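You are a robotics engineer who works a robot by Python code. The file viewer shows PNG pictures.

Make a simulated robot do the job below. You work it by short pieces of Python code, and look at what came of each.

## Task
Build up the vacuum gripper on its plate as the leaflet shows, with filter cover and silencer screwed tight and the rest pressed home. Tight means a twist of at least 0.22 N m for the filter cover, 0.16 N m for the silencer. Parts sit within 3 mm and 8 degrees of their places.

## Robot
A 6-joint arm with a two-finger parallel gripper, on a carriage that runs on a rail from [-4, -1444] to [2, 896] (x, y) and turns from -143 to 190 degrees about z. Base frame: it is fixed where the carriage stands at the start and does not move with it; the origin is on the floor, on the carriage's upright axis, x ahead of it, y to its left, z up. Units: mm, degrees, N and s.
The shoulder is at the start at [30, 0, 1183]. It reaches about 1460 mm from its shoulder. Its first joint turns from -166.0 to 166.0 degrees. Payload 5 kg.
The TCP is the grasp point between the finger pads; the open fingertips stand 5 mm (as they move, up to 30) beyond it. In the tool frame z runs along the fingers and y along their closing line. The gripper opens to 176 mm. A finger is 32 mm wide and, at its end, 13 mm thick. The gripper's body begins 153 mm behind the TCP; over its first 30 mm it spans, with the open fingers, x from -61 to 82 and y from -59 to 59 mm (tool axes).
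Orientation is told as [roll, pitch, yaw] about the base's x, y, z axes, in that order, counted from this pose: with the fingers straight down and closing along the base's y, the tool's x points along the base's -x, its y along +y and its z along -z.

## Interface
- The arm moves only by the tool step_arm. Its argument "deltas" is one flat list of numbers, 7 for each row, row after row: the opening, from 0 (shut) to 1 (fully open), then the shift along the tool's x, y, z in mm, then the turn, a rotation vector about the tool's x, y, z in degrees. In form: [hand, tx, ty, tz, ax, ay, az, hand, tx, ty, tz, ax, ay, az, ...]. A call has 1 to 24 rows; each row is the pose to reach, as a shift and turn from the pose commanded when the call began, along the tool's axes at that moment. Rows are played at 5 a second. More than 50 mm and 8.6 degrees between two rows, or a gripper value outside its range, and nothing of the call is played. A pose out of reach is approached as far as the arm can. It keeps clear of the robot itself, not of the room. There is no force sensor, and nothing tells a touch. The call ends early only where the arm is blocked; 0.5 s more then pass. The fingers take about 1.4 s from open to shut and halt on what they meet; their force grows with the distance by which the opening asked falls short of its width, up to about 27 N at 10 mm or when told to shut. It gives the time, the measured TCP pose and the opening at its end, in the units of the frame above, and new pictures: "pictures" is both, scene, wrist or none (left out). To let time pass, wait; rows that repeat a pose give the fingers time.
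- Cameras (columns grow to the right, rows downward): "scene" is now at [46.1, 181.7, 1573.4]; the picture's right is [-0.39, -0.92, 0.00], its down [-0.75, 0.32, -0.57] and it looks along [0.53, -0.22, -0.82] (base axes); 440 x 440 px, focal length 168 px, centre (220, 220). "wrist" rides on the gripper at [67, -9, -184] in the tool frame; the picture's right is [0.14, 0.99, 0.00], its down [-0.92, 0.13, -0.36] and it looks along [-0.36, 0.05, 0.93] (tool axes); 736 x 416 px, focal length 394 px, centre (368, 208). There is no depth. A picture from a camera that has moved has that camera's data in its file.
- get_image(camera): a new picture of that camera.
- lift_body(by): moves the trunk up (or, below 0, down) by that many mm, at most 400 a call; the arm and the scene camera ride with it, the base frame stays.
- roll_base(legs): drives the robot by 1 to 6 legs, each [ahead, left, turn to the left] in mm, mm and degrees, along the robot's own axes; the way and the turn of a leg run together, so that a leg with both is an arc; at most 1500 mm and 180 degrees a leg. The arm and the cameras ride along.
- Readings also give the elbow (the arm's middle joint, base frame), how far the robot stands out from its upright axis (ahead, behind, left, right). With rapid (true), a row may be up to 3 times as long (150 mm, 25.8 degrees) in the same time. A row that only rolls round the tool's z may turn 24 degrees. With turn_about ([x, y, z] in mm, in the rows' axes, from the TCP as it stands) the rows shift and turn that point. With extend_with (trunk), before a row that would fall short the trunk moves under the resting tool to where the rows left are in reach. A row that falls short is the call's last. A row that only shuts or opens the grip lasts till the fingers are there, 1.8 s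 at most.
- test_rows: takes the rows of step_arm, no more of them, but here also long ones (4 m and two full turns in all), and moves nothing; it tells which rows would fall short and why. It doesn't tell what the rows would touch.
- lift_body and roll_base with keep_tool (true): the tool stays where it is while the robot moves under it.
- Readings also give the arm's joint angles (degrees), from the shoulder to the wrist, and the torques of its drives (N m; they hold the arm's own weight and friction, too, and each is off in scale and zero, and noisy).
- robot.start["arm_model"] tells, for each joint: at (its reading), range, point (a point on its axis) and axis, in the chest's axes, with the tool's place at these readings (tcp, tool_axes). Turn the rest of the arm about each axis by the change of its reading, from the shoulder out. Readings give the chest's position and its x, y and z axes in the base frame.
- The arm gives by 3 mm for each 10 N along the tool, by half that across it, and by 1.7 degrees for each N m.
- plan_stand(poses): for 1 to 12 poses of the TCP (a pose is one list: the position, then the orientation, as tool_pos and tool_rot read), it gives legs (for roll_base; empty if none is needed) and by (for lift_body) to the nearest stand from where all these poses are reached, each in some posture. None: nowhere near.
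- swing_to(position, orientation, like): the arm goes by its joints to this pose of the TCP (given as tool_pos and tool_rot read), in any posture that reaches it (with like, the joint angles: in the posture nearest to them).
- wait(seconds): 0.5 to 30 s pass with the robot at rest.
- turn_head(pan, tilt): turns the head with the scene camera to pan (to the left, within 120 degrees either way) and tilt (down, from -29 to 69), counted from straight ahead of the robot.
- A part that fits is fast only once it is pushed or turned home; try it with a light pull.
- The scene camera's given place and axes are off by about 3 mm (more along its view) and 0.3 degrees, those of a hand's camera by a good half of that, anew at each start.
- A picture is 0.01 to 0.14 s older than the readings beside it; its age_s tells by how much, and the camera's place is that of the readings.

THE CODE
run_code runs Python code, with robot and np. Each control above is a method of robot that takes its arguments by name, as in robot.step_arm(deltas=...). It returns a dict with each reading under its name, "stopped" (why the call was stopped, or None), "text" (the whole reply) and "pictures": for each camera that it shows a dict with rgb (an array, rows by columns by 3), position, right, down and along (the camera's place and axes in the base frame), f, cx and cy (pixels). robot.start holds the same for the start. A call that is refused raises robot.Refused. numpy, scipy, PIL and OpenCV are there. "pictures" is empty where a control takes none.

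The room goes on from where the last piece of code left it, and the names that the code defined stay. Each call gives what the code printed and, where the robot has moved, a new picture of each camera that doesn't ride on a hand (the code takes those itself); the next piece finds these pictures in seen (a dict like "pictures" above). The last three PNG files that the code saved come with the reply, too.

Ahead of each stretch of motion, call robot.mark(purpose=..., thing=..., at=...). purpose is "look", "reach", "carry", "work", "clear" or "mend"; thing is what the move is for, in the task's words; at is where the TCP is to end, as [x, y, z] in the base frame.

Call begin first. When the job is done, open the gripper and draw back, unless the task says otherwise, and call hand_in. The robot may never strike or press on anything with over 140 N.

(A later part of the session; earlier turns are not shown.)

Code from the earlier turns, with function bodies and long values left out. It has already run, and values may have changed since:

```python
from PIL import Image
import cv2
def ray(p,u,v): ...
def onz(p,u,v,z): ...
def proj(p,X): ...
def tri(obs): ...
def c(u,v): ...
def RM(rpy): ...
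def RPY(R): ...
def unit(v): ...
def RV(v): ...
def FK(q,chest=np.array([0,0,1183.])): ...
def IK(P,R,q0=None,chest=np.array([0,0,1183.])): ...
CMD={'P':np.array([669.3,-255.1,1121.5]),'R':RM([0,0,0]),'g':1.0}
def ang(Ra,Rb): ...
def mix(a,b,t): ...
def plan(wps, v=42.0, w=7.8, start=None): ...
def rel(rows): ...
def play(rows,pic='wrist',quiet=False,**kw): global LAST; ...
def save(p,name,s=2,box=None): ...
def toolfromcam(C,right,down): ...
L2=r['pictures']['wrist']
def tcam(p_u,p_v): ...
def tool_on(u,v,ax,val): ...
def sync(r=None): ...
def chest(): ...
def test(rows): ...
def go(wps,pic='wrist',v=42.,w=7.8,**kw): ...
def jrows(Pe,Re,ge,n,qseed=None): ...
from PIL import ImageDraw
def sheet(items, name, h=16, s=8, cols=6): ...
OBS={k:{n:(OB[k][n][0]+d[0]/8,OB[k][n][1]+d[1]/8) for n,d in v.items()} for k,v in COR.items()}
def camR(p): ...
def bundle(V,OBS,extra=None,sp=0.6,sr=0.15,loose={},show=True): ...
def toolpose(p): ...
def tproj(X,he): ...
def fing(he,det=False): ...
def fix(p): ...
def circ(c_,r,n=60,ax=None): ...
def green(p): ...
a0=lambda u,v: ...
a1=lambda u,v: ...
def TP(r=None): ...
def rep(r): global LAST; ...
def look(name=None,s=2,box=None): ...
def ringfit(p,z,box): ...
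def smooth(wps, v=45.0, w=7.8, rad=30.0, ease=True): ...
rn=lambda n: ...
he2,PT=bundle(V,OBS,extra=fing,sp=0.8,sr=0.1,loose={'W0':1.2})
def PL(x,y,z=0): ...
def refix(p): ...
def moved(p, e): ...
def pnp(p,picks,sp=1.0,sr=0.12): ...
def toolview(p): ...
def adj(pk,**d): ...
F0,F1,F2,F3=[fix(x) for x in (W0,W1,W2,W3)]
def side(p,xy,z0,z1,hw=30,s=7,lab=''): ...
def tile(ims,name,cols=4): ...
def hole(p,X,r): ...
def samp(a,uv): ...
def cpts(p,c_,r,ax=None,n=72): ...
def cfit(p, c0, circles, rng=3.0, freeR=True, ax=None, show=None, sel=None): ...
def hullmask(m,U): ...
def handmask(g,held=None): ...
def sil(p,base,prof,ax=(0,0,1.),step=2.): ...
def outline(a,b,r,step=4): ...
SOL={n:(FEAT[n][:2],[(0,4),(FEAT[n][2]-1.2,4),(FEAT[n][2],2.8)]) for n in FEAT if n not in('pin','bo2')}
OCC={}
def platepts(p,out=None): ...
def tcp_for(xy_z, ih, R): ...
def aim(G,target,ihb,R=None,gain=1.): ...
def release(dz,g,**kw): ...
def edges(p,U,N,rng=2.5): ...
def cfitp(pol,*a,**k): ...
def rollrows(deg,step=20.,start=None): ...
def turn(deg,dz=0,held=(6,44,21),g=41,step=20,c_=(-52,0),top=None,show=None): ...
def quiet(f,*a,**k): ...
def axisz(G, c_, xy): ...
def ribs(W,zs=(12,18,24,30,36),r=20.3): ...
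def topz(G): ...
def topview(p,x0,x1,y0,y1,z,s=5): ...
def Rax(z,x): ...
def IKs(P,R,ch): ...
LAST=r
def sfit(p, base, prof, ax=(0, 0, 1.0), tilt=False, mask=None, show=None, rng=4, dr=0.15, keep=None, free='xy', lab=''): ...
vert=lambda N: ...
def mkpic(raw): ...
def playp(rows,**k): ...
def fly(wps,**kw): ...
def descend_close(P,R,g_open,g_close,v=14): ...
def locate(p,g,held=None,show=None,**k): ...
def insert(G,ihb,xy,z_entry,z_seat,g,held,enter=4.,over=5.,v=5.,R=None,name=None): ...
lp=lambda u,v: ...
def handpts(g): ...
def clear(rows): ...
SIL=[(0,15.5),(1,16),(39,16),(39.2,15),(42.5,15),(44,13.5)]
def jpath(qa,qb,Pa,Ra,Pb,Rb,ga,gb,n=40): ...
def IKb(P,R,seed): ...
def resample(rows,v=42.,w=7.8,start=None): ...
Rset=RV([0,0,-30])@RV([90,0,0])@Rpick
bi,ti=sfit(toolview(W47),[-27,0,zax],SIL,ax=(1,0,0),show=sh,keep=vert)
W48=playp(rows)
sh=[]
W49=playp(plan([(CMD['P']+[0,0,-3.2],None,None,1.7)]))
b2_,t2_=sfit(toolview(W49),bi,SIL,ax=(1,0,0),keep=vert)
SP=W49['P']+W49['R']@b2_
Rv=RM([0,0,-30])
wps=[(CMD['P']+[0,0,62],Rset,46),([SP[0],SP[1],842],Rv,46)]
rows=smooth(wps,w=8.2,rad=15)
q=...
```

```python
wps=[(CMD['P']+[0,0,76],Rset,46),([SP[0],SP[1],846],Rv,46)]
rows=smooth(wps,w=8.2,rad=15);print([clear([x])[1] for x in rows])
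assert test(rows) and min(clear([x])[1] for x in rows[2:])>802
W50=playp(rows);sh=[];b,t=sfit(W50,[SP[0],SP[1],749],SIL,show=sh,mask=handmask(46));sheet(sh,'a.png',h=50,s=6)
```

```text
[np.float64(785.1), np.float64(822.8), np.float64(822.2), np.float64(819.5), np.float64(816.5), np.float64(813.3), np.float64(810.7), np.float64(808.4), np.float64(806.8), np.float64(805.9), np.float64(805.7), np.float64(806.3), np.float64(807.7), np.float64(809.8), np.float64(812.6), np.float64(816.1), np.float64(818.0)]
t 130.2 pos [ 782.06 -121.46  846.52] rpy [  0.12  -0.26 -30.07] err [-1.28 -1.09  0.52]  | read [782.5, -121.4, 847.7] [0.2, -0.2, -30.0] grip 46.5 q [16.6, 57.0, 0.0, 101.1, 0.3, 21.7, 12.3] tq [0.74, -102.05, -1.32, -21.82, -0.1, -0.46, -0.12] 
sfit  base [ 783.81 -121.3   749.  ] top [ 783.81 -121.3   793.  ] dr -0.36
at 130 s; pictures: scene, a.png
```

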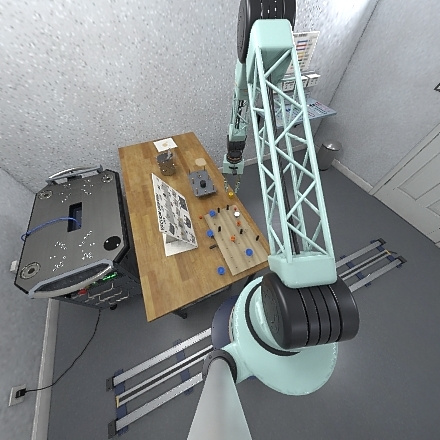

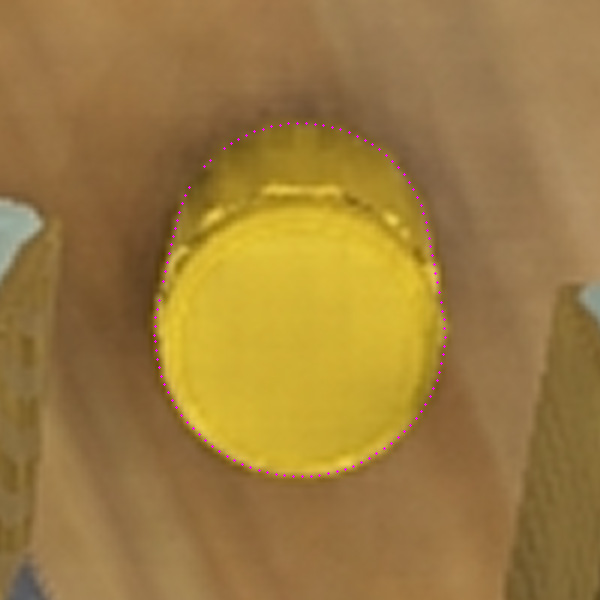

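```python
SIL=[(0,15.2),(1,15.65),(38,15.65),(38.2,14.8),(42.5,14.8),(44,13.3)]
corr=CMD['P']-W50['P'];corr=corr*.7
Rv=RM([0,0,0])
W51=descend_close(np.r_[b[:2],798]+corr,Rv,44,18);sh=[]
zb=W51['P'][2]-749
bi,ti=sfit(toolview(W51),[0,0,zb],SIL,ax=(0,0,-1),show=sh,keep=vert,tilt=True)
Rs=RM([0,0,118]);robot.mark(purpose='carry',thing='silencer',at=PL(51.8,0,56).tolist())
hov=tcp_for(PL(51.8,0,16),bi,Rs)+[0.2,0.5,1]
W52=fly([(CMD['P']+[0,0,118],RM([0,0,22])),(hov+[0,0,55],RM([0,0,108])),(hov,Rs)],rad=28,w=8.3)
G52=locate(W52,31,(5,49,16),show='loc.png')
bi,ti=sfit(toolview(W52),bi,SIL,ax=(0,0,-1),show=sh,keep=vert,tilt=True);sheet(sh,'a.png',h=45,s=6);_=aim(G52,PL(51.8,0,11),bi)
```

```text
t 132.3 pos [ 781.63 -122.21  798.35] rpy [ 0.05 -0.03 -0.14] err [-3.07 -1.68  0.71]  | read [784.2, -122.2, 798.1] [0.0, 0.0, -0.1] grip 30.6 q [16.5, 61.0, 0.0, 99.4, 0.0, 19.7, -17.3] tq [0.87, -105.29, -1.33, -20.93, -0.25, -0.5, 0.0] 
sfit  base [ 0.15  0.02 49.35] top [ 0.18 -0.05  5.35] dr 0.07
t 136.0 pos [1029.92   25.05  864.57] rpy [ -0.07   0.11 117.91] err [-1.09 -2.45 -1.28]  | read [1029.1, 24.5, 866.6] [0.0, 0.1, 117.9] grip 30.6 q [4.2, 68.7, 0.0, 63.0, 0.0, 48.2, -123.0] tq [0.9, -121.14, -1.38, -29.02, -0.28, -0.55, -0.04] 
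locate [ 0.05 -0.04 -0.1   0.06  0.04  0.01] n 319 mad 0.20 TCP [1029.69   24.74  864.09] rpy [ -0.05  -0.08 117.99] corr [1.32 2.75 1.76]
   shift from reading [-0.23 -0.3  -0.48]
sfit  base [ 0.45  0.02 49.35] top [ 0.28 -0.03  5.35] dr -0.03
part to target [ 0.97  2.44 -4.24]
at 136 s; pictures: scene, loc.png, a.png
```

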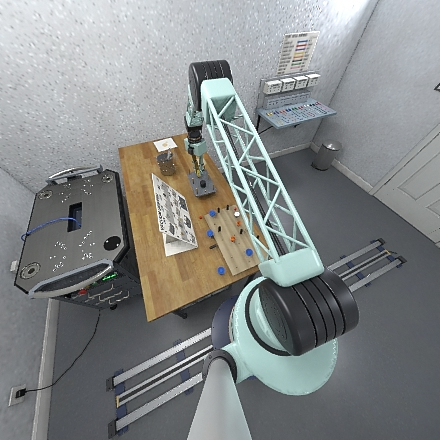

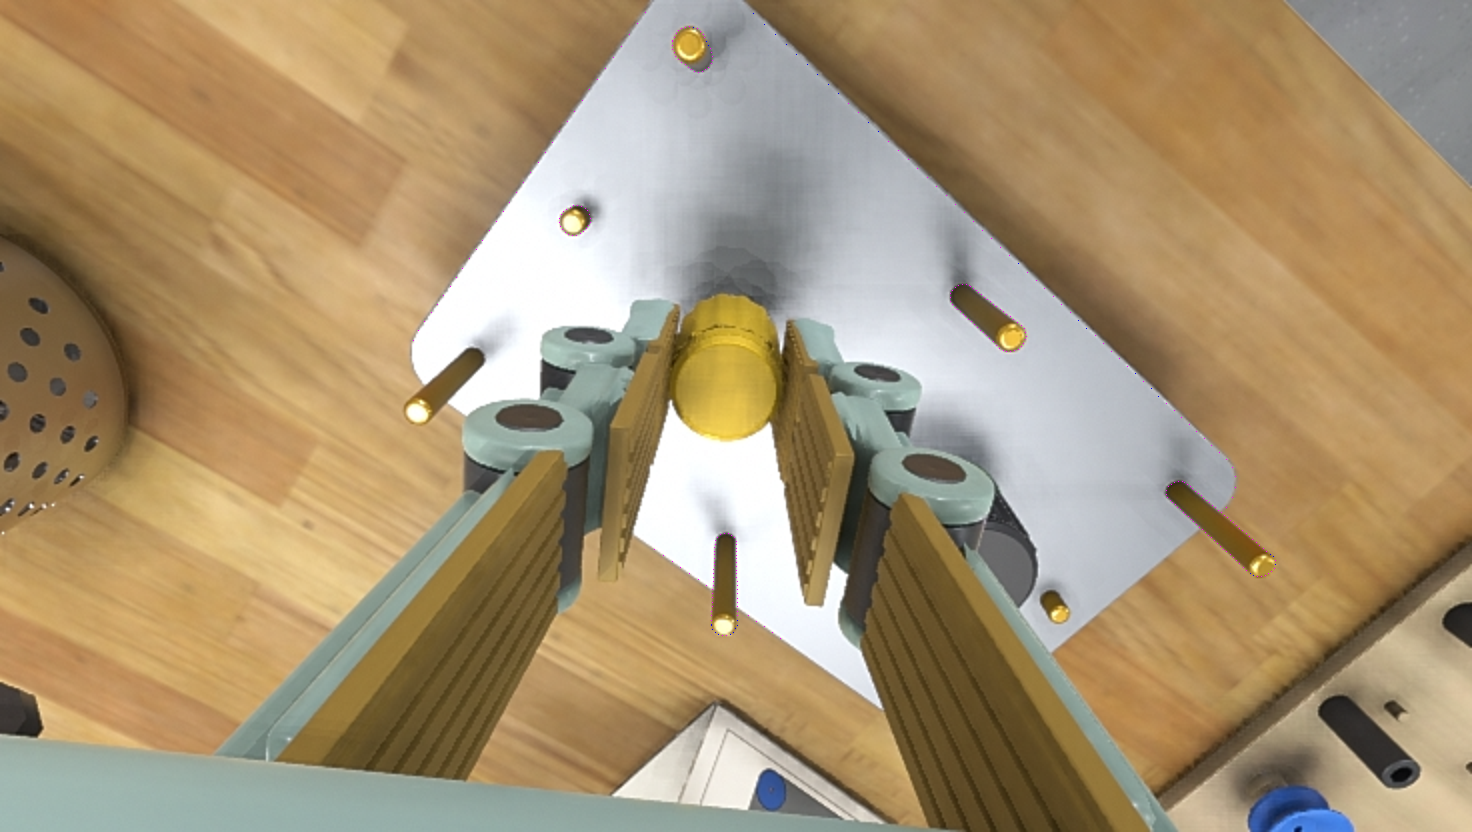

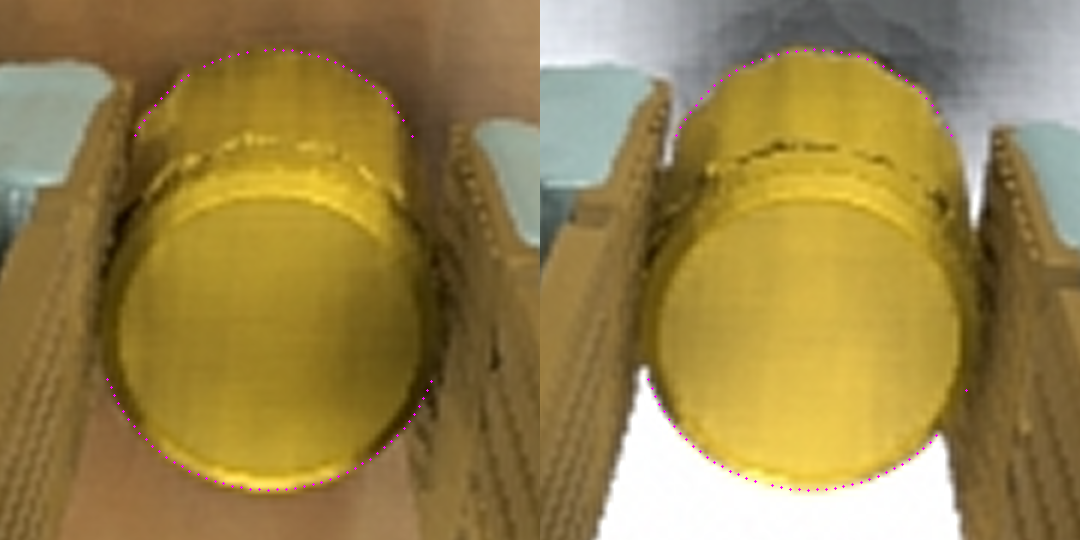

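```python
ihb=np.array([.3,0,49.35])
W53=fly([(aim(G52,PL(51.8,0,12.3),ihb,gain=.85),Rs)],v=10);G53=locate(W53,31,(5,49,16));c0=(CMD['P']-G53['P'])[2]
Pt=aim(G53,PL(51.8,0,4),ihb,gain=.7)
assert np.linalg.norm((Pt-CMD['P'])[:2])<.9
W54=fly([(Pt,Rs)],v=4);G54=locate(W54,31,(5,49,16));_=aim(G54,PL(51.8,0,0),ihb);print('give',c0-(CMD['P']-G54['P'])[2])
sh=[];_=sfit(toolview(W54),ihb,SIL,ax=(0,0,-1),show=sh,keep=vert,tilt=True);sheet(sh,'a.png',h=45,s=6)
```

```text
part to target [ 1.02  2.29 -2.94]
t 136.6 pos [1030.76   27.16  862.25] rpy [  0.04   0.14 117.8 ] err [-1.12 -2.28 -0.67]  | read [1030.2, 27.9, 863.1] [-0.1, 0.1, 117.8] grip 30.6 q [4.1, 69.0, 0.0, 62.6, -0.1, 48.4, -122.7] tq [1.02, -122.26, -1.27, -28.95, -0.17, -0.51, -0.04] 
locate [ 0.08 -0.05 -0.11  0.07  0.07  0.01] n 320 mad 0.20 TCP [1030.53   27.11  861.9 ] rpy [  0.12  -0.09 117.89] corr [1.34 2.33 1.01]
   shift from reading [-0.23 -0.05 -0.34]
part to target [ 0.32 -0.01 -9.05]
t 137.7 pos [1030.81   28.41  851.05] rpy [ -0.28   0.18 117.82] err [-1.29 -1.02 -2.81]  | read [1031.4, 27.6, 853.7] [-0.2, 0.2, 117.8] grip 30.6 q [4.0, 69.4, 0.0, 62.8, -0.1, 47.5, -122.6] tq [0.01, -122.16, -1.3, -27.62, -0.05, 0.17, -0.05] 
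locate [ 0.08 -0.03 -0.05  0.03  0.09 -0.  ] n 334 mad 0.20 TCP [1030.24   27.7   852.35] rpy [ -0.11  -0.02 117.87] corr [1.86 1.73 1.51]
   shift from reading [-0.57 -0.7   1.3 ]
part to target [ 0.41 -0.64 -3.5 ]
give -0.5016402503315476
sfit  base [ 0.6   0.04 49.35] top [0.08 0.01 5.35] dr -0.05
at 138 s; pictures: scene, a.png
```

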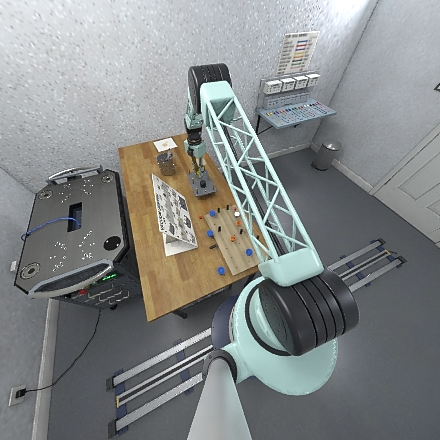

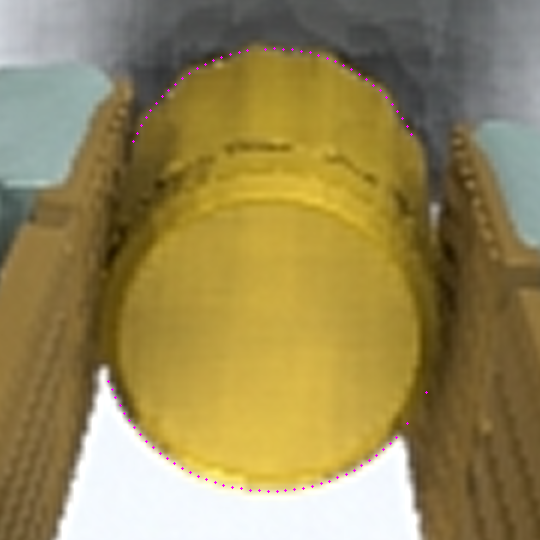

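```python
def ribs2(W,r=15.4,z0=10,z1=58):
    tv=toolview(W);t=np.radians(np.linspace(-60,60,600));z=np.linspace(z0,z1,110)
    X=np.stack([r*np.cos(t)[None]+0*z[:,None],r*np.sin(t)[None]+0*z[:,None],z[:,None]+0*t[None]],-1)
    uv=proj(tv,X).astype(np.float32)-.5;a=cv2.remap(W['rgb'],uv[...,0],uv[...,1],cv2.INTER_CUBIC).astype(float)
    m=np.median(a[20:70]);return Image.fromarray(np.clip((a/m-1)*110+120,0,255).astype(np.uint8))
robot.mark(purpose='work',thing='silencer',at=PL(51.8,0,50).tolist())
rows=plan([(CMD['P']+[0,-.4,-2.5],None)]);rows+=rollrows(143,21,rows[-1])
W55=playp(rows);G55=locate(W55,31,(5,49,16));_=aim(G55,PL(51.8,0,0),ihb);_=sfit(toolview(W55),ihb,SIL,ax=(0,0,-1),keep=vert,tilt=True)
tile([ribs2(W54),ribs2(W55)],'a.png',cols=1)
```

```text
t 140.0 pos [1031.51   27.03  852.31] rpy [ -0.24  -0.21 -25.27] err [-0.6  -2.    0.95]  | read [1033.4, 25.9, 852.6] [-0.2, -0.1, -25.2] grip 30.6 q [4.0, 69.8, 0.0, 62.1, -0.3, 48.1, 20.6] tq [-0.49, -120.58, -1.4, -26.55, 0.23, 0.65, -0.02] 
locate [-0.   -0.01 -0.07  0.   -0.03  0.  ] n 191 mad 0.19 TCP [1031.66   26.67  850.79] rpy [ -0.2   -0.3  -25.24] corr [0.45 2.36 0.57]
   shift from reading [ 0.15 -0.35 -1.51]
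part to target [-0.68  0.31 -1.94]
sfit  base [ 0.31  0.2  49.35] top [ 0.42 -0.08  5.35] dr 0.04
at 140 s; pictures: scene, a.png
```

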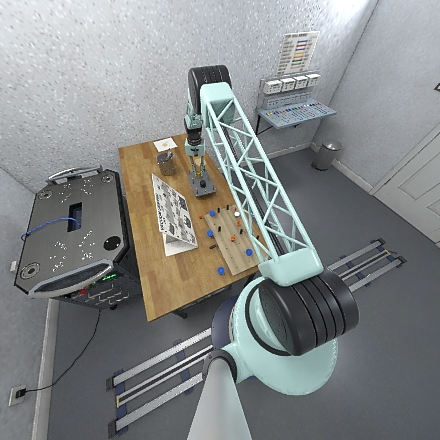

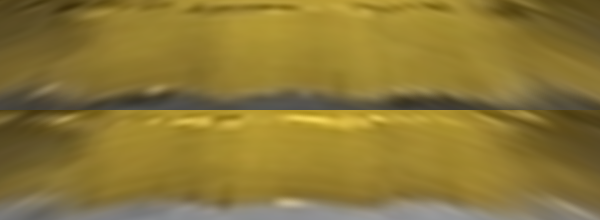

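```python
rows=plan([(CMD['P']+[-.7,0,-1.5],None)]);rows+=rollrows(135+0,19.5,rows[-1])
W56=playp(rows);G56=locate(W56,31,(5,49,16));_=aim(G56,PL(51.8,0,0),ihb);_=sfit(toolview(W56),ihb,SIL,ax=(0,0,-1),keep=vert,tilt=True)
tile([ribs2(W54),ribs2(W55),ribs2(W56)],'a.png',cols=1);sheet([(w_,363,180,'') for w_ in (W54,W55,W56)],'b.png',h=44,s=6)
```

```text
t 142.1 pos [1030.04   27.62  850.15] rpy [   0.14    0.15 -160.3 ] err [-1.36 -1.41  0.29]  | read [1029.9, 27.1, 851.8] [0.2, 0.3, -160.2] grip 30.6 q [4.1, 69.6, 0.0, 62.7, -0.2, 47.4, 155.5] tq [-1.94, -117.54, -1.32, -27.15, 0.76, 0.55, -0.15] 
locate [ 0.03  0.06 -0.09 -0.04  0.03  0.02] n 221 mad 0.23 TCP [1030.34   26.56  849.94] rpy [   0.2     0.03 -160.1 ] corr [ 1.07  2.47 -0.08]
   shift from reading [ 0.3  -1.07 -0.2 ]
part to target [ 0.16  0.34 -1.09]
sfit  base [ 0.12 -0.17 49.35] top [0.33 0.1  5.35] dr 0.06
at 142 s; pictures: scene, a.png, b.png
```

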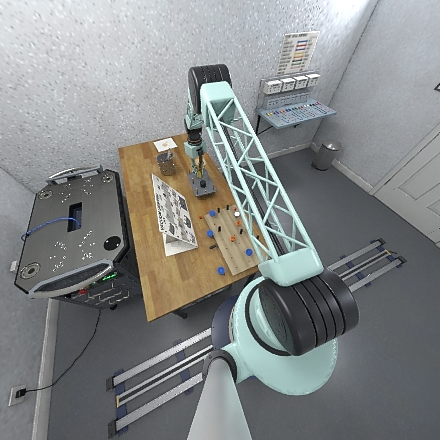

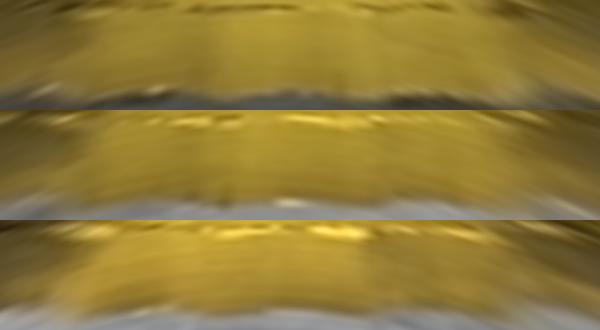

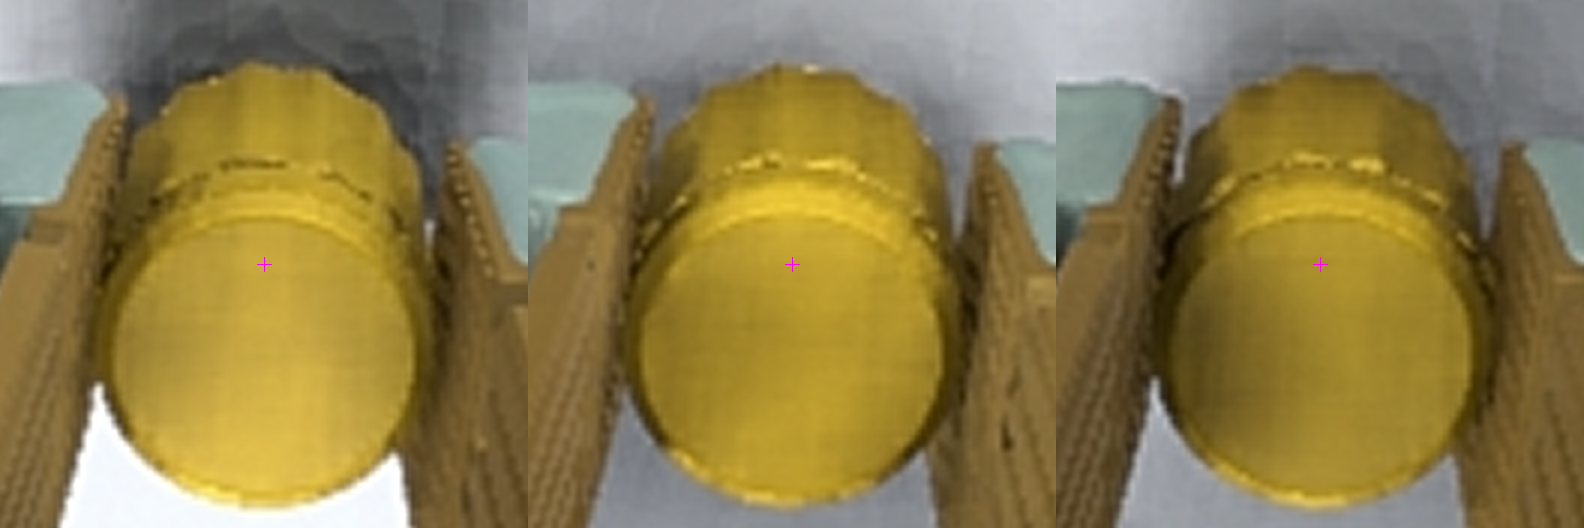

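```python
Pn=CMD['P']+[-.4,-.5,1.2]
rows=plan([(Pn,None,42)]);rows+=rollrows(-315,23,rows[-1]);rows+=plan([(Pn,None,18)],start=rows[-1])
W57=playp(rows)
rows=plan([(Pn+[0,0,-1.6],None)]);rows+=rollrows(130,19,rows[-1])
W58=playp(rows);G58=locate(W58,31,(5,49,16));_=sfit(toolview(W58),ihb,SIL,ax=(0,0,-1),keep=vert,tilt=True)
tile([ribs2(W57),ribs2(W58)],'a.png',cols=1);sheet([(w_,363,180,'') for w_ in (W57,W58)],'b.png',h=44,s=6)
```

```text
t 146.8 pos [1030.76   26.65  850.9 ] rpy [ -0.03  -0.01 155.11] err [-0.24 -1.88 -0.16]  | read [1029.2, 26.6, 852.6] [0.0, 0.0, 155.1] grip 31.9 q [4.1, 69.6, 0.0, 62.5, 0.0, 47.9, -160.1] tq [2.57, -122.62, -1.34, -27.68, -0.66, -0.05, -0.02] 
t 148.9 pos [1032.71   26.32  849.78] rpy [-0.12 -0.43 25.23] err [ 1.71 -2.21  0.32]  | read [1032.4, 28.9, 851.5] [0.0, -0.2, 25.2] grip 31.9 q [4.1, 69.7, 0.0, 62.4, 0.2, 47.6, -30.3] tq [1.62, -114.38, -1.41, -23.72, -0.76, 1.41, 0.01] 
locate [ 0.01  0.02  0.03 -0.01  0.01  0.01] n 242 mad 0.17 TCP [1031.87   27.27  850.92] rpy [-0.12 -0.39 25.28] corr [-0.87  1.26 -1.46]
   shift from reading [-0.84  0.95  1.14]
sfit  base [ 0.99 -0.08 49.35] top [ 0.86 -0.15  5.35] dr -0.06
at 149 s; pictures: scene, a.png, b.png
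```

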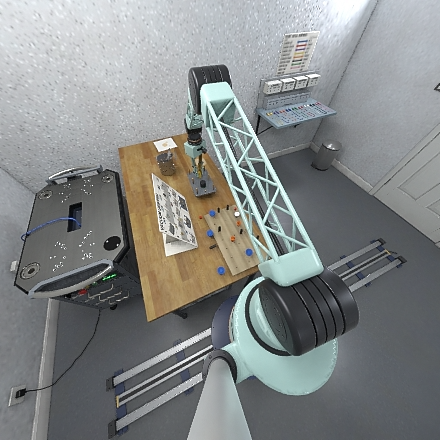

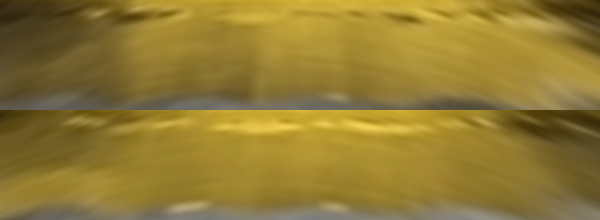

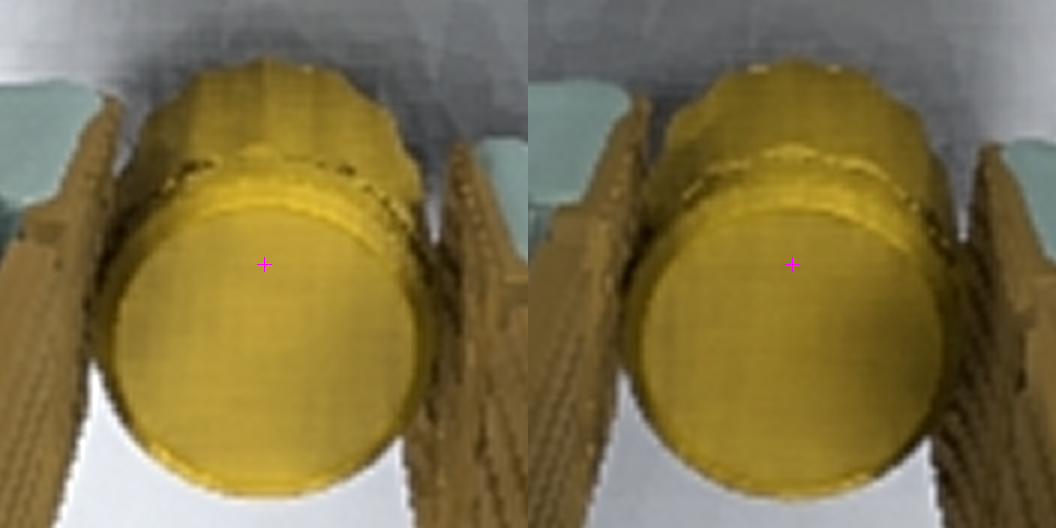

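```python
rows=plan([(CMD['P']+[.6,-.4,0],None)]);rows+=rollrows(105,18,rows[-1])
W59=playp(rows);G59=locate(W59,31,(5,49,16));_=sfit(toolview(W59),ihb,SIL,ax=(0,0,-1),keep=vert,tilt=True)
sheet([(w_,363,180,'') for w_ in (W58,W59)],'b.png',h=44,s=6)
```

```text
t 150.9 pos [1030.91   26.71  849.17] rpy [  0.08  -0.3  -79.98] err [-0.7  -1.42 -0.29]  | read [1031.4, 26.0, 852.6] [0.1, -0.3, -80.0] grip 31.9 q [4.1, 69.7, 0.0, 62.4, -0.2, 47.7, 75.2] tq [0.84, -117.16, -1.21, -26.16, 0.7, 0.66, -0.24] 
locate [ 0.03 -0.02  0.02  0.04  0.01 -0.  ] n 322 mad 0.22 TCP [1031.23   25.83  850.01] rpy [  0.03  -0.2  -80.01] corr [ 0.37  2.3  -0.55]
   shift from reading [ 0.32 -0.88  0.84]
sfit  base [ 0.88  0.12 49.35] top [ 0.97 -0.1   5.35] dr -0.03
at 151 s; pictures: scene, b.png
```

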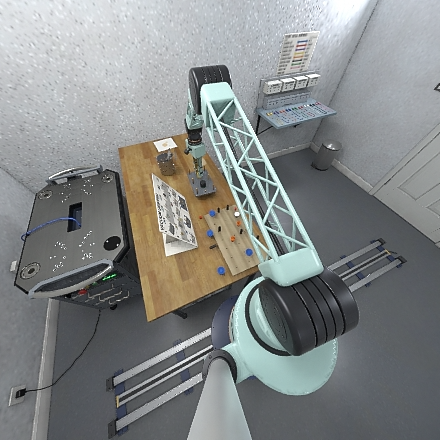

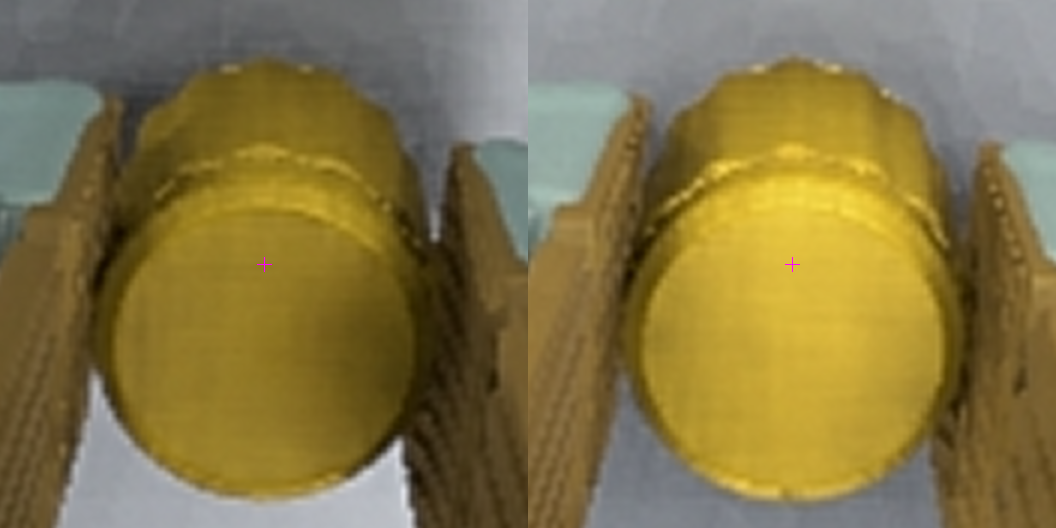

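```python
rows=plan([(CMD['P']+[-1.0,-.3,-.4],None)]);rows+=rollrows(83,17,rows[-1])
W60=playp(rows);G60=locate(W60,31,(5,49,16));_=sfit(toolview(W60),ihb,SIL,ax=(0,0,-1),keep=vert,tilt=True)
sheet([(w_,363,180,'') for w_ in (W59,W60)],'b.png',h=44,s=6)
```

```text
t 152.6 pos [1030.51   26.59  848.94] rpy [   0.07    0.15 -163.03] err [-0.09 -1.24 -0.12]  | read [1029.0, 26.2, 850.2] [0.1, 0.1, -163.0] grip 31.9 q [4.1, 69.6, 0.0, 62.7, -0.1, 47.5, 158.1] tq [0.56, -117.91, -1.25, -25.73, -0.43, 0.64, 0.0] 
locate [ 0.03  0.08 -0.09 -0.07  0.05  0.01] n 230 mad 0.22 TCP [1029.94   26.46  849.1 ] rpy [   0.17   -0.02 -162.95] corr [ 0.67  1.38 -0.04]
   shift from reading [-0.57 -0.13  0.15]
sfit  base [ 0.84  0.02 49.35] top [1.09 0.05 5.35] dr 0.05
at 153 s; pictures: scene, b.png
```

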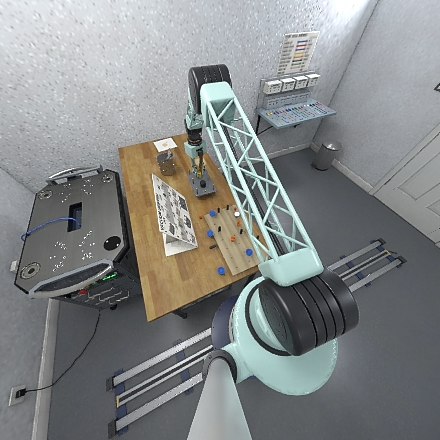

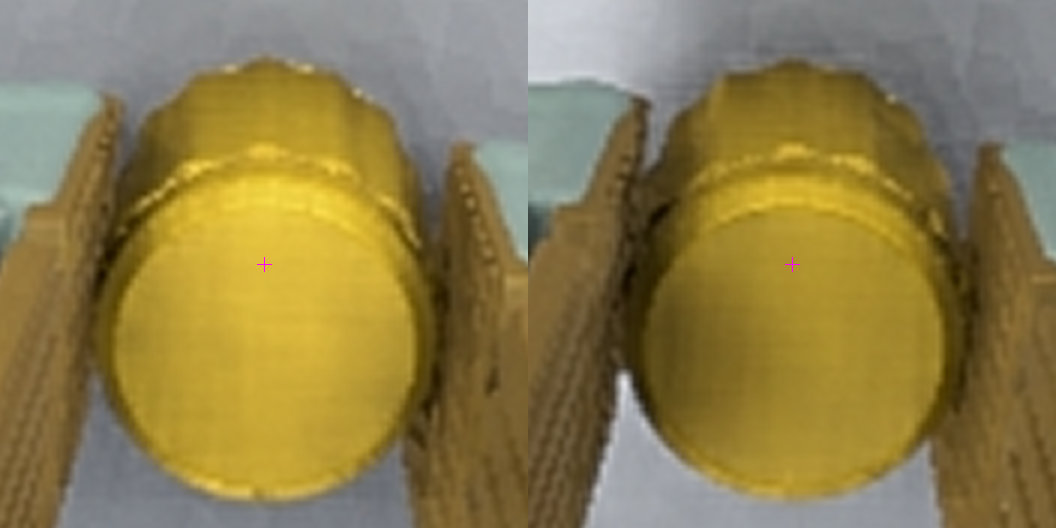

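```python
Pn=CMD['P']+[.6,.5,1.0]
rows=plan([(Pn,None,42)]);rows+=rollrows(-276,23,rows[-1]);rows+=plan([(Pn,None,18)],start=rows[-1])
W61=playp(rows)
rows=plan([(Pn+[0,0,-1.2],None)]);rows+=rollrows(108,18,rows[-1])
W62=playp(rows);G62=locate(W62,31,(5,49,16));_=sfit(toolview(W62),ihb,SIL,ax=(0,0,-1),keep=vert,tilt=True)
sheet([(w_,363,180,'') for w_ in (W61,W62)],'b.png',h=44,s=6)
```

```text
t 156.9 pos [1031.25   26.6   850.42] rpy [ -0.08   0.06 113.19] err [ 0.05 -1.73  0.36]  | read [1031.4, 26.9, 851.6] [0.0, 0.1, 113.2] grip 31.5 q [4.1, 69.7, 0.0, 62.4, -0.1, 47.8, -118.0] tq [1.65, -120.32, -1.38, -26.47, -0.45, 0.1, 0.0] 
t 158.7 pos [1031.18   26.95  849.92] rpy [-0.1  -0.03  5.3 ] err [-0.02 -1.38  1.06]  | read [1031.8, 26.7, 851.1] [-0.1, -0.1, 5.4] grip 31.5 q [4.1, 69.8, 0.0, 62.1, -0.1, 48.1, -10.1] tq [0.22, -116.41, -1.5, -26.32, -0.03, 0.13, -0.01] 
locate [-0.01 -0.02 -0.01  0.02 -0.02  0.  ] n 180 mad 0.16 TCP [1031.19   26.92  850.29] rpy [-0.06 -0.07  5.28] corr [ 0.01  1.41 -1.43]
   shift from reading [ 0.01 -0.04  0.37]
sfit  base [-0.09 -0.07 49.35] top [ 0.63 -0.15  5.36] dr 0.05
at 159 s; pictures: scene, b.png
```

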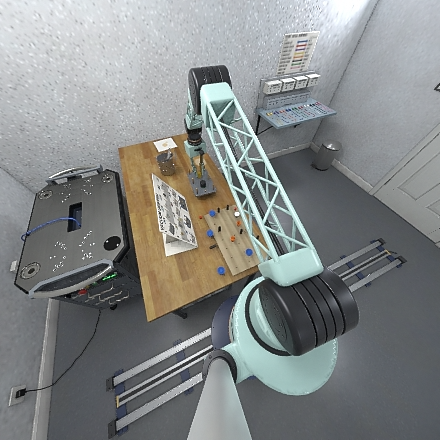

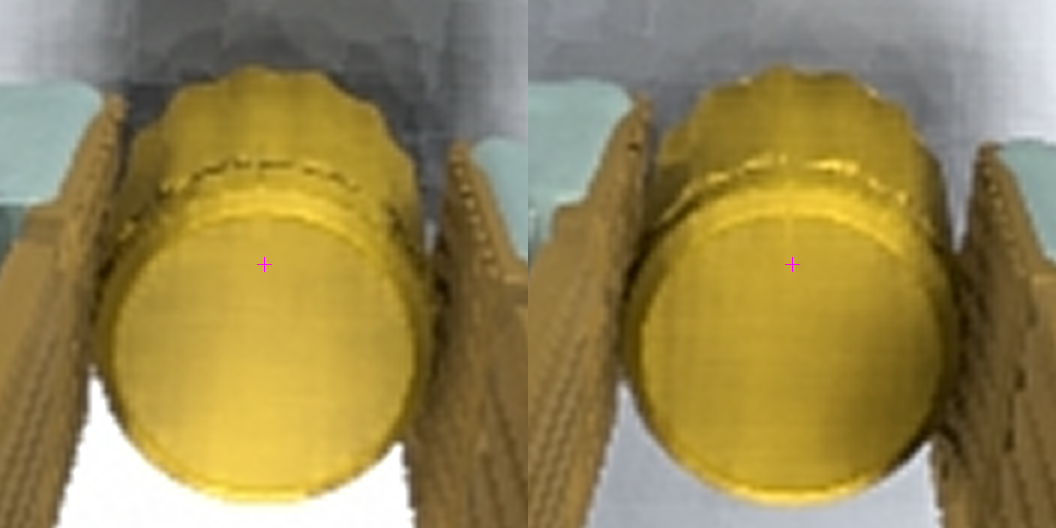

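```python
def rim(W,z=48.):
    tv=toolview(W);t=np.radians(np.linspace(-48,48,193));rr=np.linspace(13,19,61)
    X=np.stack([rr[:,None]*np.cos(t)[None],rr[:,None]*np.sin(t)[None],np.full((61,193),z)],-1)
    a=samp(W['rgb'].astype(float),proj(tv,X));y=(a[...,0]-a[...,2])/(a.sum(2)+20);y=(y-y[-6:].mean(0))/(y[:6].mean(0)-y[-6:].mean(0))
    e=13+np.clip(y,0,1).sum(0)*.1;e=e-np.polyval(np.polyfit(t,e,2),t);return np.degrees(t),e
im=Image.new('RGB',(800,900),'white');d=ImageDraw.Draw(im)
for k,n in enumerate(range(54,63)):
    t,e=rim(globals()['W%d'%n]);best=max((abs((e*np.exp(-1j*np.radians(t)*m)).mean()),m) for m in range(10,22))
    c_=(e*np.exp(-1j*np.radians(t)*14)).mean();print(n,best,'phase(14)',round(-np.degrees(np.angle(c_))/14,1))
    d.line([(400+a*8,50+100*k-b*120) for a,b in zip(t,e)],fill='black');d.text((5,40+100*k),str(n),fill='red')
im.save('a.png')
```

```text
54 (np.float64(0.12048236170878038), 15) phase(14) 11.0
55 (np.float64(0.12200329137637103), 15) phase(14) 11.1
56 (np.float64(0.12596835622274496), 15) phase(14) 10.4
57 (np.float64(0.09431400938573264), 15) phase(14) -8.3
58 (np.float64(0.11650353502553028), 15) phase(14) -9.2
59 (np.float64(0.10570771856252363), 15) phase(14) -9.0
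60 (np.float64(0.12335470116825911), 15) phase(14) -9.9
61 (np.float64(0.13150861144257509), 15) phase(14) 10.6
62 (np.float64(0.11346991060085486), 15) phase(14) 10.4
at 159 s; pictures: a.png
```

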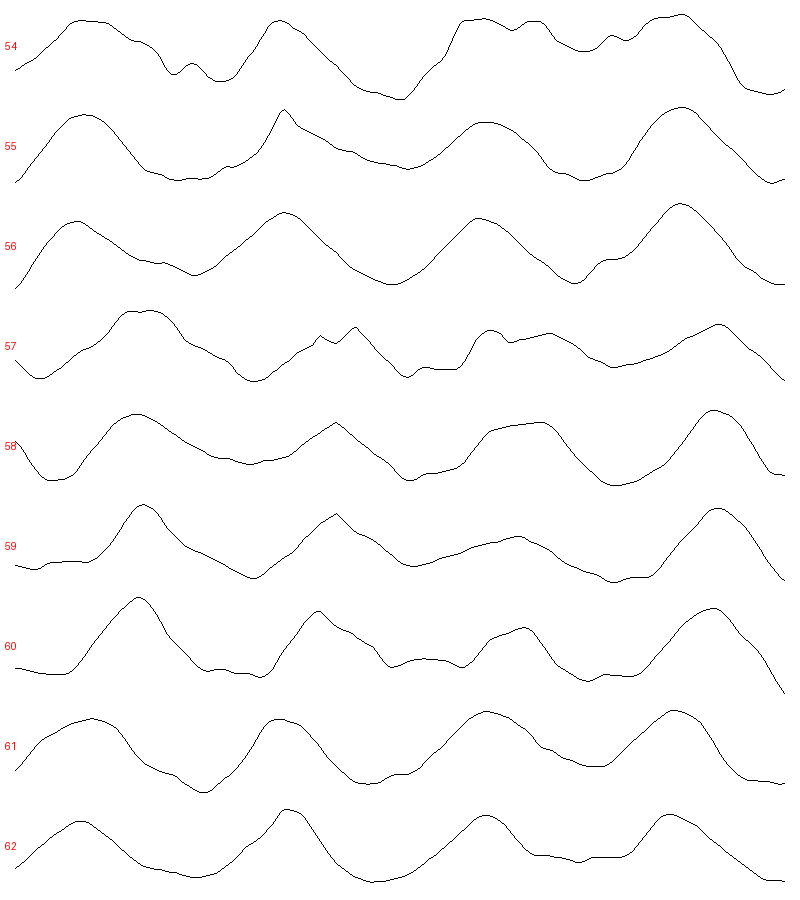

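```python
def phase(W):
    t,e=rim(W);return round(-np.degrees(np.angle((e*np.exp(-1j*np.radians(t)*14)).mean()))/14,1)
rows=rollrows(90,18);W63=playp(rows);G63=locate(W63,31,(5,49,16));print(phase(W62),phase(W63))
```

```text
t 160.3 pos [1031.92   27.3   849.51] rpy [  0.03  -0.09 -84.96] err [ 0.72 -1.03  0.65]  | read [1032.3, 27.1, 851.4] [0.1, 0.0, -85.0] grip 31.5 q [4.1, 69.8, 0.0, 62.2, 0.0, 47.9, 80.0] tq [0.58, -116.39, -1.08, -25.13, 0.13, 0.16, -0.05] 
locate [ 0.01 -0.02 -0.01  0.03  0.01 -0.  ] n 308 mad 0.21 TCP [1031.19   26.67  849.81] rpy [  0.01   0.01 -85.  ] corr [ 0.01  1.66 -0.95]
   shift from reading [-0.73 -0.63  0.3 ]
10.4 10.8
at 160 s; pictures: scene
```

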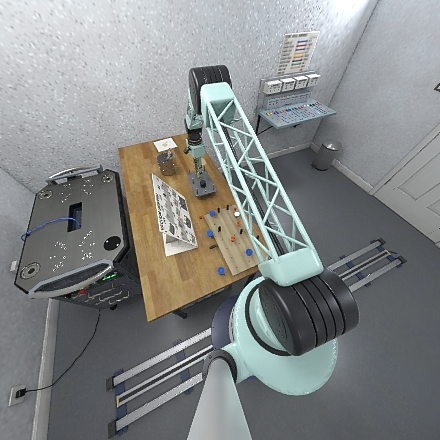

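```python
rows=plan([(CMD['P']+[0,0,-.4],None)]);rows+=rollrows(88,18,rows[-1]);W64=playp(rows);G64=locate(W64,31,(5,49,16));print(phase(W63),phase(W64));sheet([(w_,363,180,'') for w_ in (W63,W64)],'b.png',h=44,s=6)
```

```text
t 162.0 pos [1031.61   27.56  848.54] rpy [   0.07    0.15 -173.04] err [ 0.41 -0.77  0.08]  | read [1031.9, 27.4, 850.9] [0.3, 0.2, -173.0] grip 31.5 q [4.1, 69.7, 0.0, 62.6, -0.2, 47.5, 168.2] tq [1.9, -115.19, -1.56, -25.28, -0.19, 0.61, -0.08] 
locate [ 0.04  0.03  0.02 -0.03  0.06  0.01] n 244 mad 0.22 TCP [1030.82   26.75  849.15] rpy [   0.12   -0.02 -172.96] corr [ 0.39  1.58 -0.69]
   shift from reading [-0.79 -0.81  0.61]
10.8 10.5
at 162 s; pictures: scene, b.png
```

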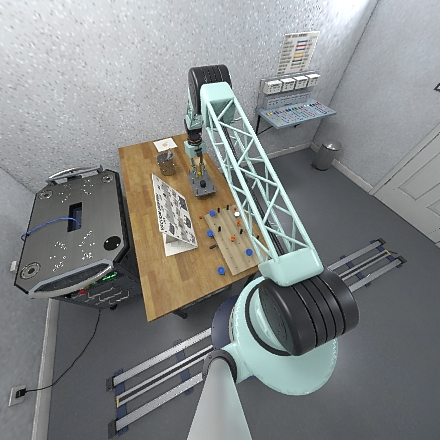

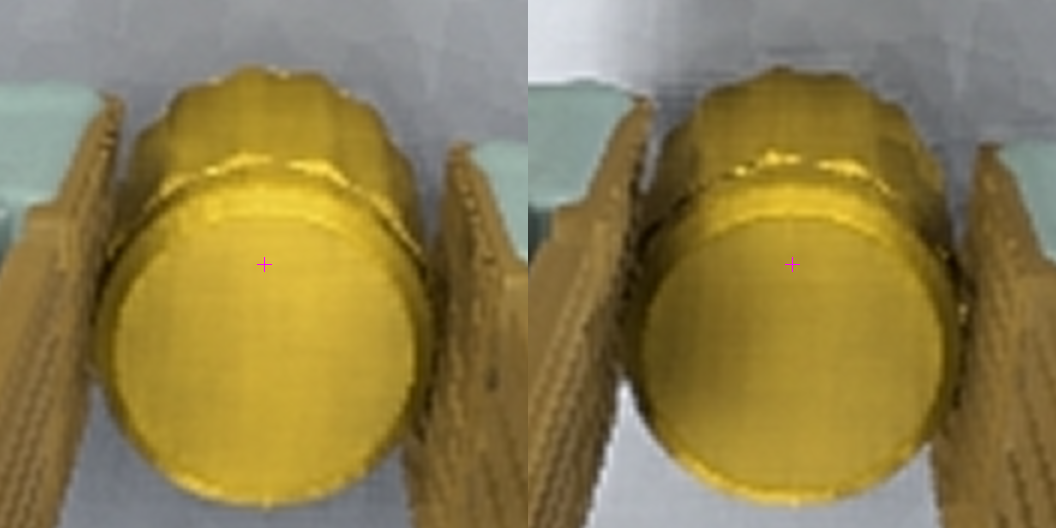

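```python
Pn=CMD['P']+[0,-.2,1.2]
rows=plan([(Pn,None,42)]);rows+=rollrows(-299,23,rows[-1]);rows+=plan([(Pn,None,18)],start=rows[-1])
W65=playp(rows)
rows=plan([(Pn+[0,0,-1.2],None)]);rows+=rollrows(141,18,rows[-1])
W66=playp(rows);G66=locate(W66,31,(5,49,16));print(phase(W65),phase(W66))
sheet([(w_,363,180,'') for w_ in (W65,W66)],'b.png',h=44,s=6)
```

```text
t 166.4 pos [1032.32   26.98  849.26] rpy [  0.01  -0.22 126.06] err [ 1.12 -1.15 -0.4 ]  | read [1031.6, 27.0, 849.6] [0.1, -0.1, 126.2] grip 31.5 q [4.1, 70.0, 0.0, 61.9, 0.0, 48.3, -131.0] tq [1.79, -122.49, -1.34, -27.58, -0.46, 0.31, -0.01] 
t 168.7 pos [1031.2    27.55  848.58] rpy [ -0.03  -0.41 -15.13] err [-0.01 -0.58  0.12]  | read [1030.9, 25.6, 850.0] [0.0, -0.3, -15.1] grip 31.5 q [4.1, 69.7, 0.0, 62.6, 0.0, 47.4, 10.1] tq [2.65, -120.32, -1.42, -27.06, -0.61, 1.19, -0.03] 
locate [-0.   -0.04 -0.    0.03  0.    0.02] n 191 mad 0.20 TCP [1030.8    26.9   848.12] rpy [  0.03  -0.4  -15.03] corr [0.4  1.23 0.34]
   shift from reading [-0.39 -0.64 -0.46]
1.3 2.3
at 169 s; pictures: scene, b.png
```

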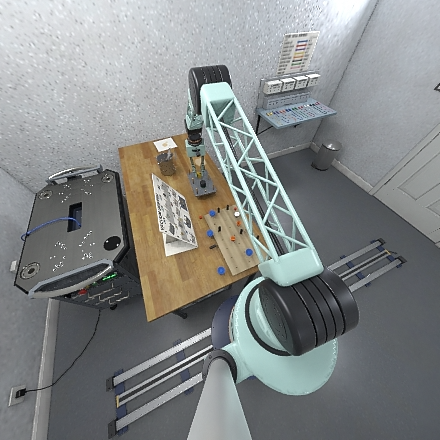

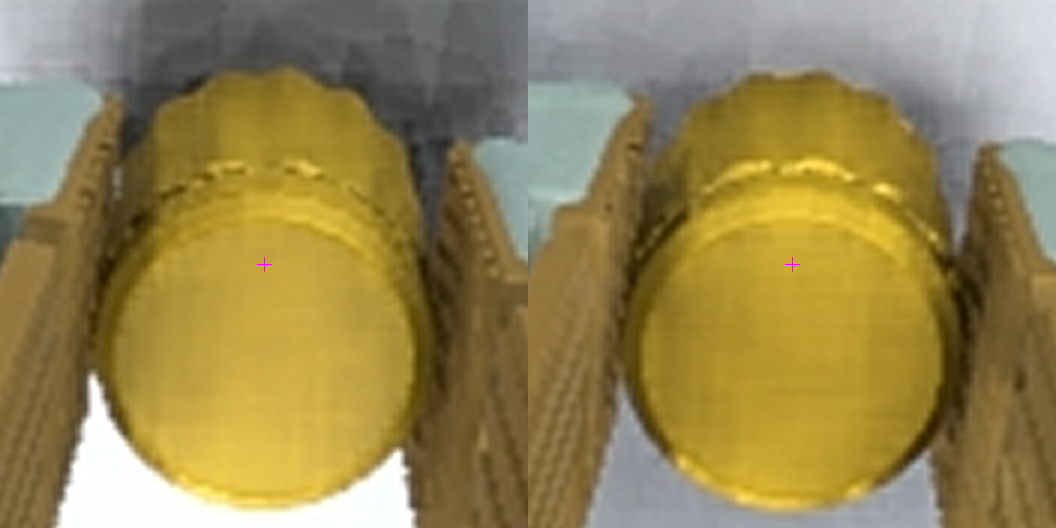

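```python
rows=plan([(CMD['P']+[.3,-.4,-.4],None)]);rows+=rollrows(75,15,rows[-1]);W67=playp(rows);G67=locate(W67,31,(5,49,16));print(phase(W66),phase(W67));sheet([(w_,363,180,'') for w_ in (W66,W67)],'b.png',h=44,s=6)
```

```text
t 170.2 pos [1031.4    27.11  848.28] rpy [  0.27  -0.12 -90.07] err [-0.1  -0.62  0.22]  | read [1030.8, 25.1, 849.8] [0.3, 0.0, -90.0] grip 31.0 q [4.1, 69.8, 0.0, 62.6, 0.0, 47.4, 85.1] tq [1.53, -119.58, -1.4, -27.72, -0.47, 0.8, -0.05] 
locate [ 0.01 -0.01 -0.07  0.01  0.02 -0.  ] n 347 mad 0.21 TCP [1031.01   26.33  848.08] rpy [  0.18  -0.1  -90.07] corr [ 0.49  1.4  -0.02]
   shift from reading [-0.39 -0.78 -0.2 ]
2.3 8.1
at 170 s; pictures: scene, b.png
```

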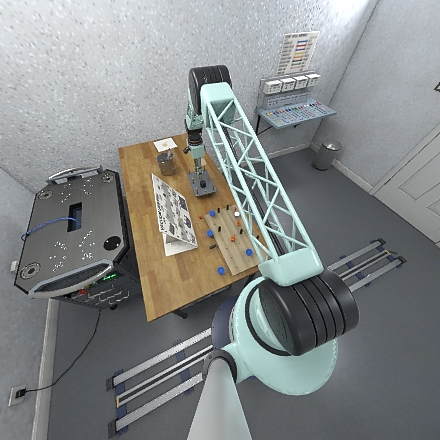

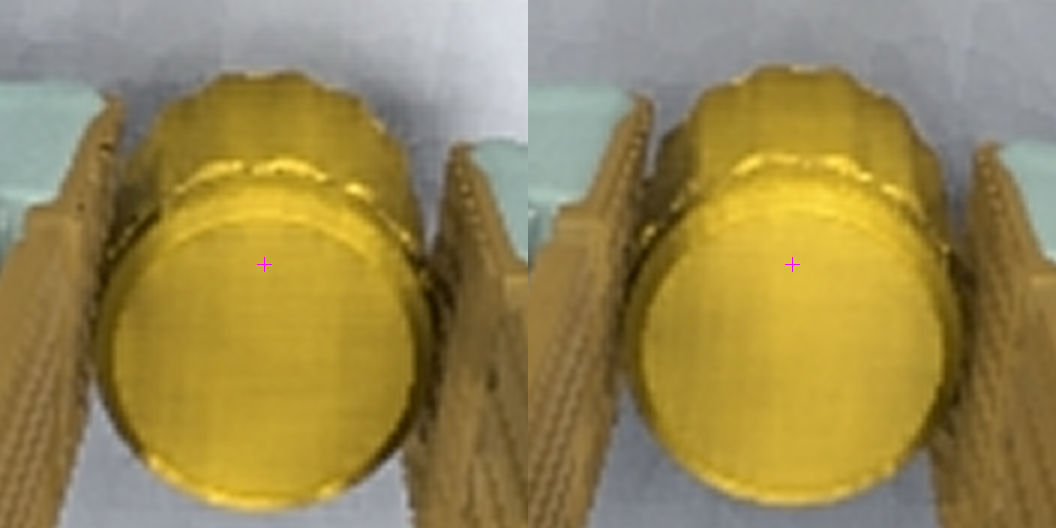

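```python
W68=playp(rollrows(11,5.5));G68=locate(W68,31,(5,49,16));print(phase(W67),phase(W68))
OCC.pop('bz');SOL.pop('bo2');OCC['sil']=((51.8,0),[(0,16),(43,16)])
# the gauge, from all pictures that show it
GA=[(0,11),(9,11.5),(10,17.5),(26,17.5),(27,16.5)]
tile([side(mkpic(W48['raw']),PT['gauge'],745,805,lab='gauge'),side(F1,PT['gauge'],745,805,lab='gauge'),side(F2,PT['gauge'],745,805),topview(F0,570,650,-120,-40,787.5),topview(F1,570,650,-120,-40,787.5),topview(F2,570,650,-120,-40,787.5)],'a.png',cols=3)
Image.fromarray(L2['rgb'][::-1,::-1][160:400,300:700]).resize((1600,960),Image.LANCZOS).save('b.png')
```

```text
t 171.0 pos [1031.53   27.81  848.09] rpy [   0.39   -0.02 -100.55] err [0.02 0.08 0.04]  | read [1030.8, 25.5, 850.1] [0.4, 0.2, -100.6] grip 31.3 q [4.1, 69.7, 0.0, 62.7, 0.1, 47.2, 95.4] tq [2.09, -120.15, -1.4, -27.58, -0.57, 0.09, 0.11] 
locate [ 0.04  0.   -0.07  0.01  0.03  0.  ] n 326 mad 0.21 TCP [1031.1    26.84  848.34] rpy [   0.26   -0.02 -100.46] corr [ 0.41  0.89 -0.28]
   shift from reading [-0.43 -0.97  0.24]
8.1 -3.2
at 171 s; pictures: scene, a.png, b.png
```

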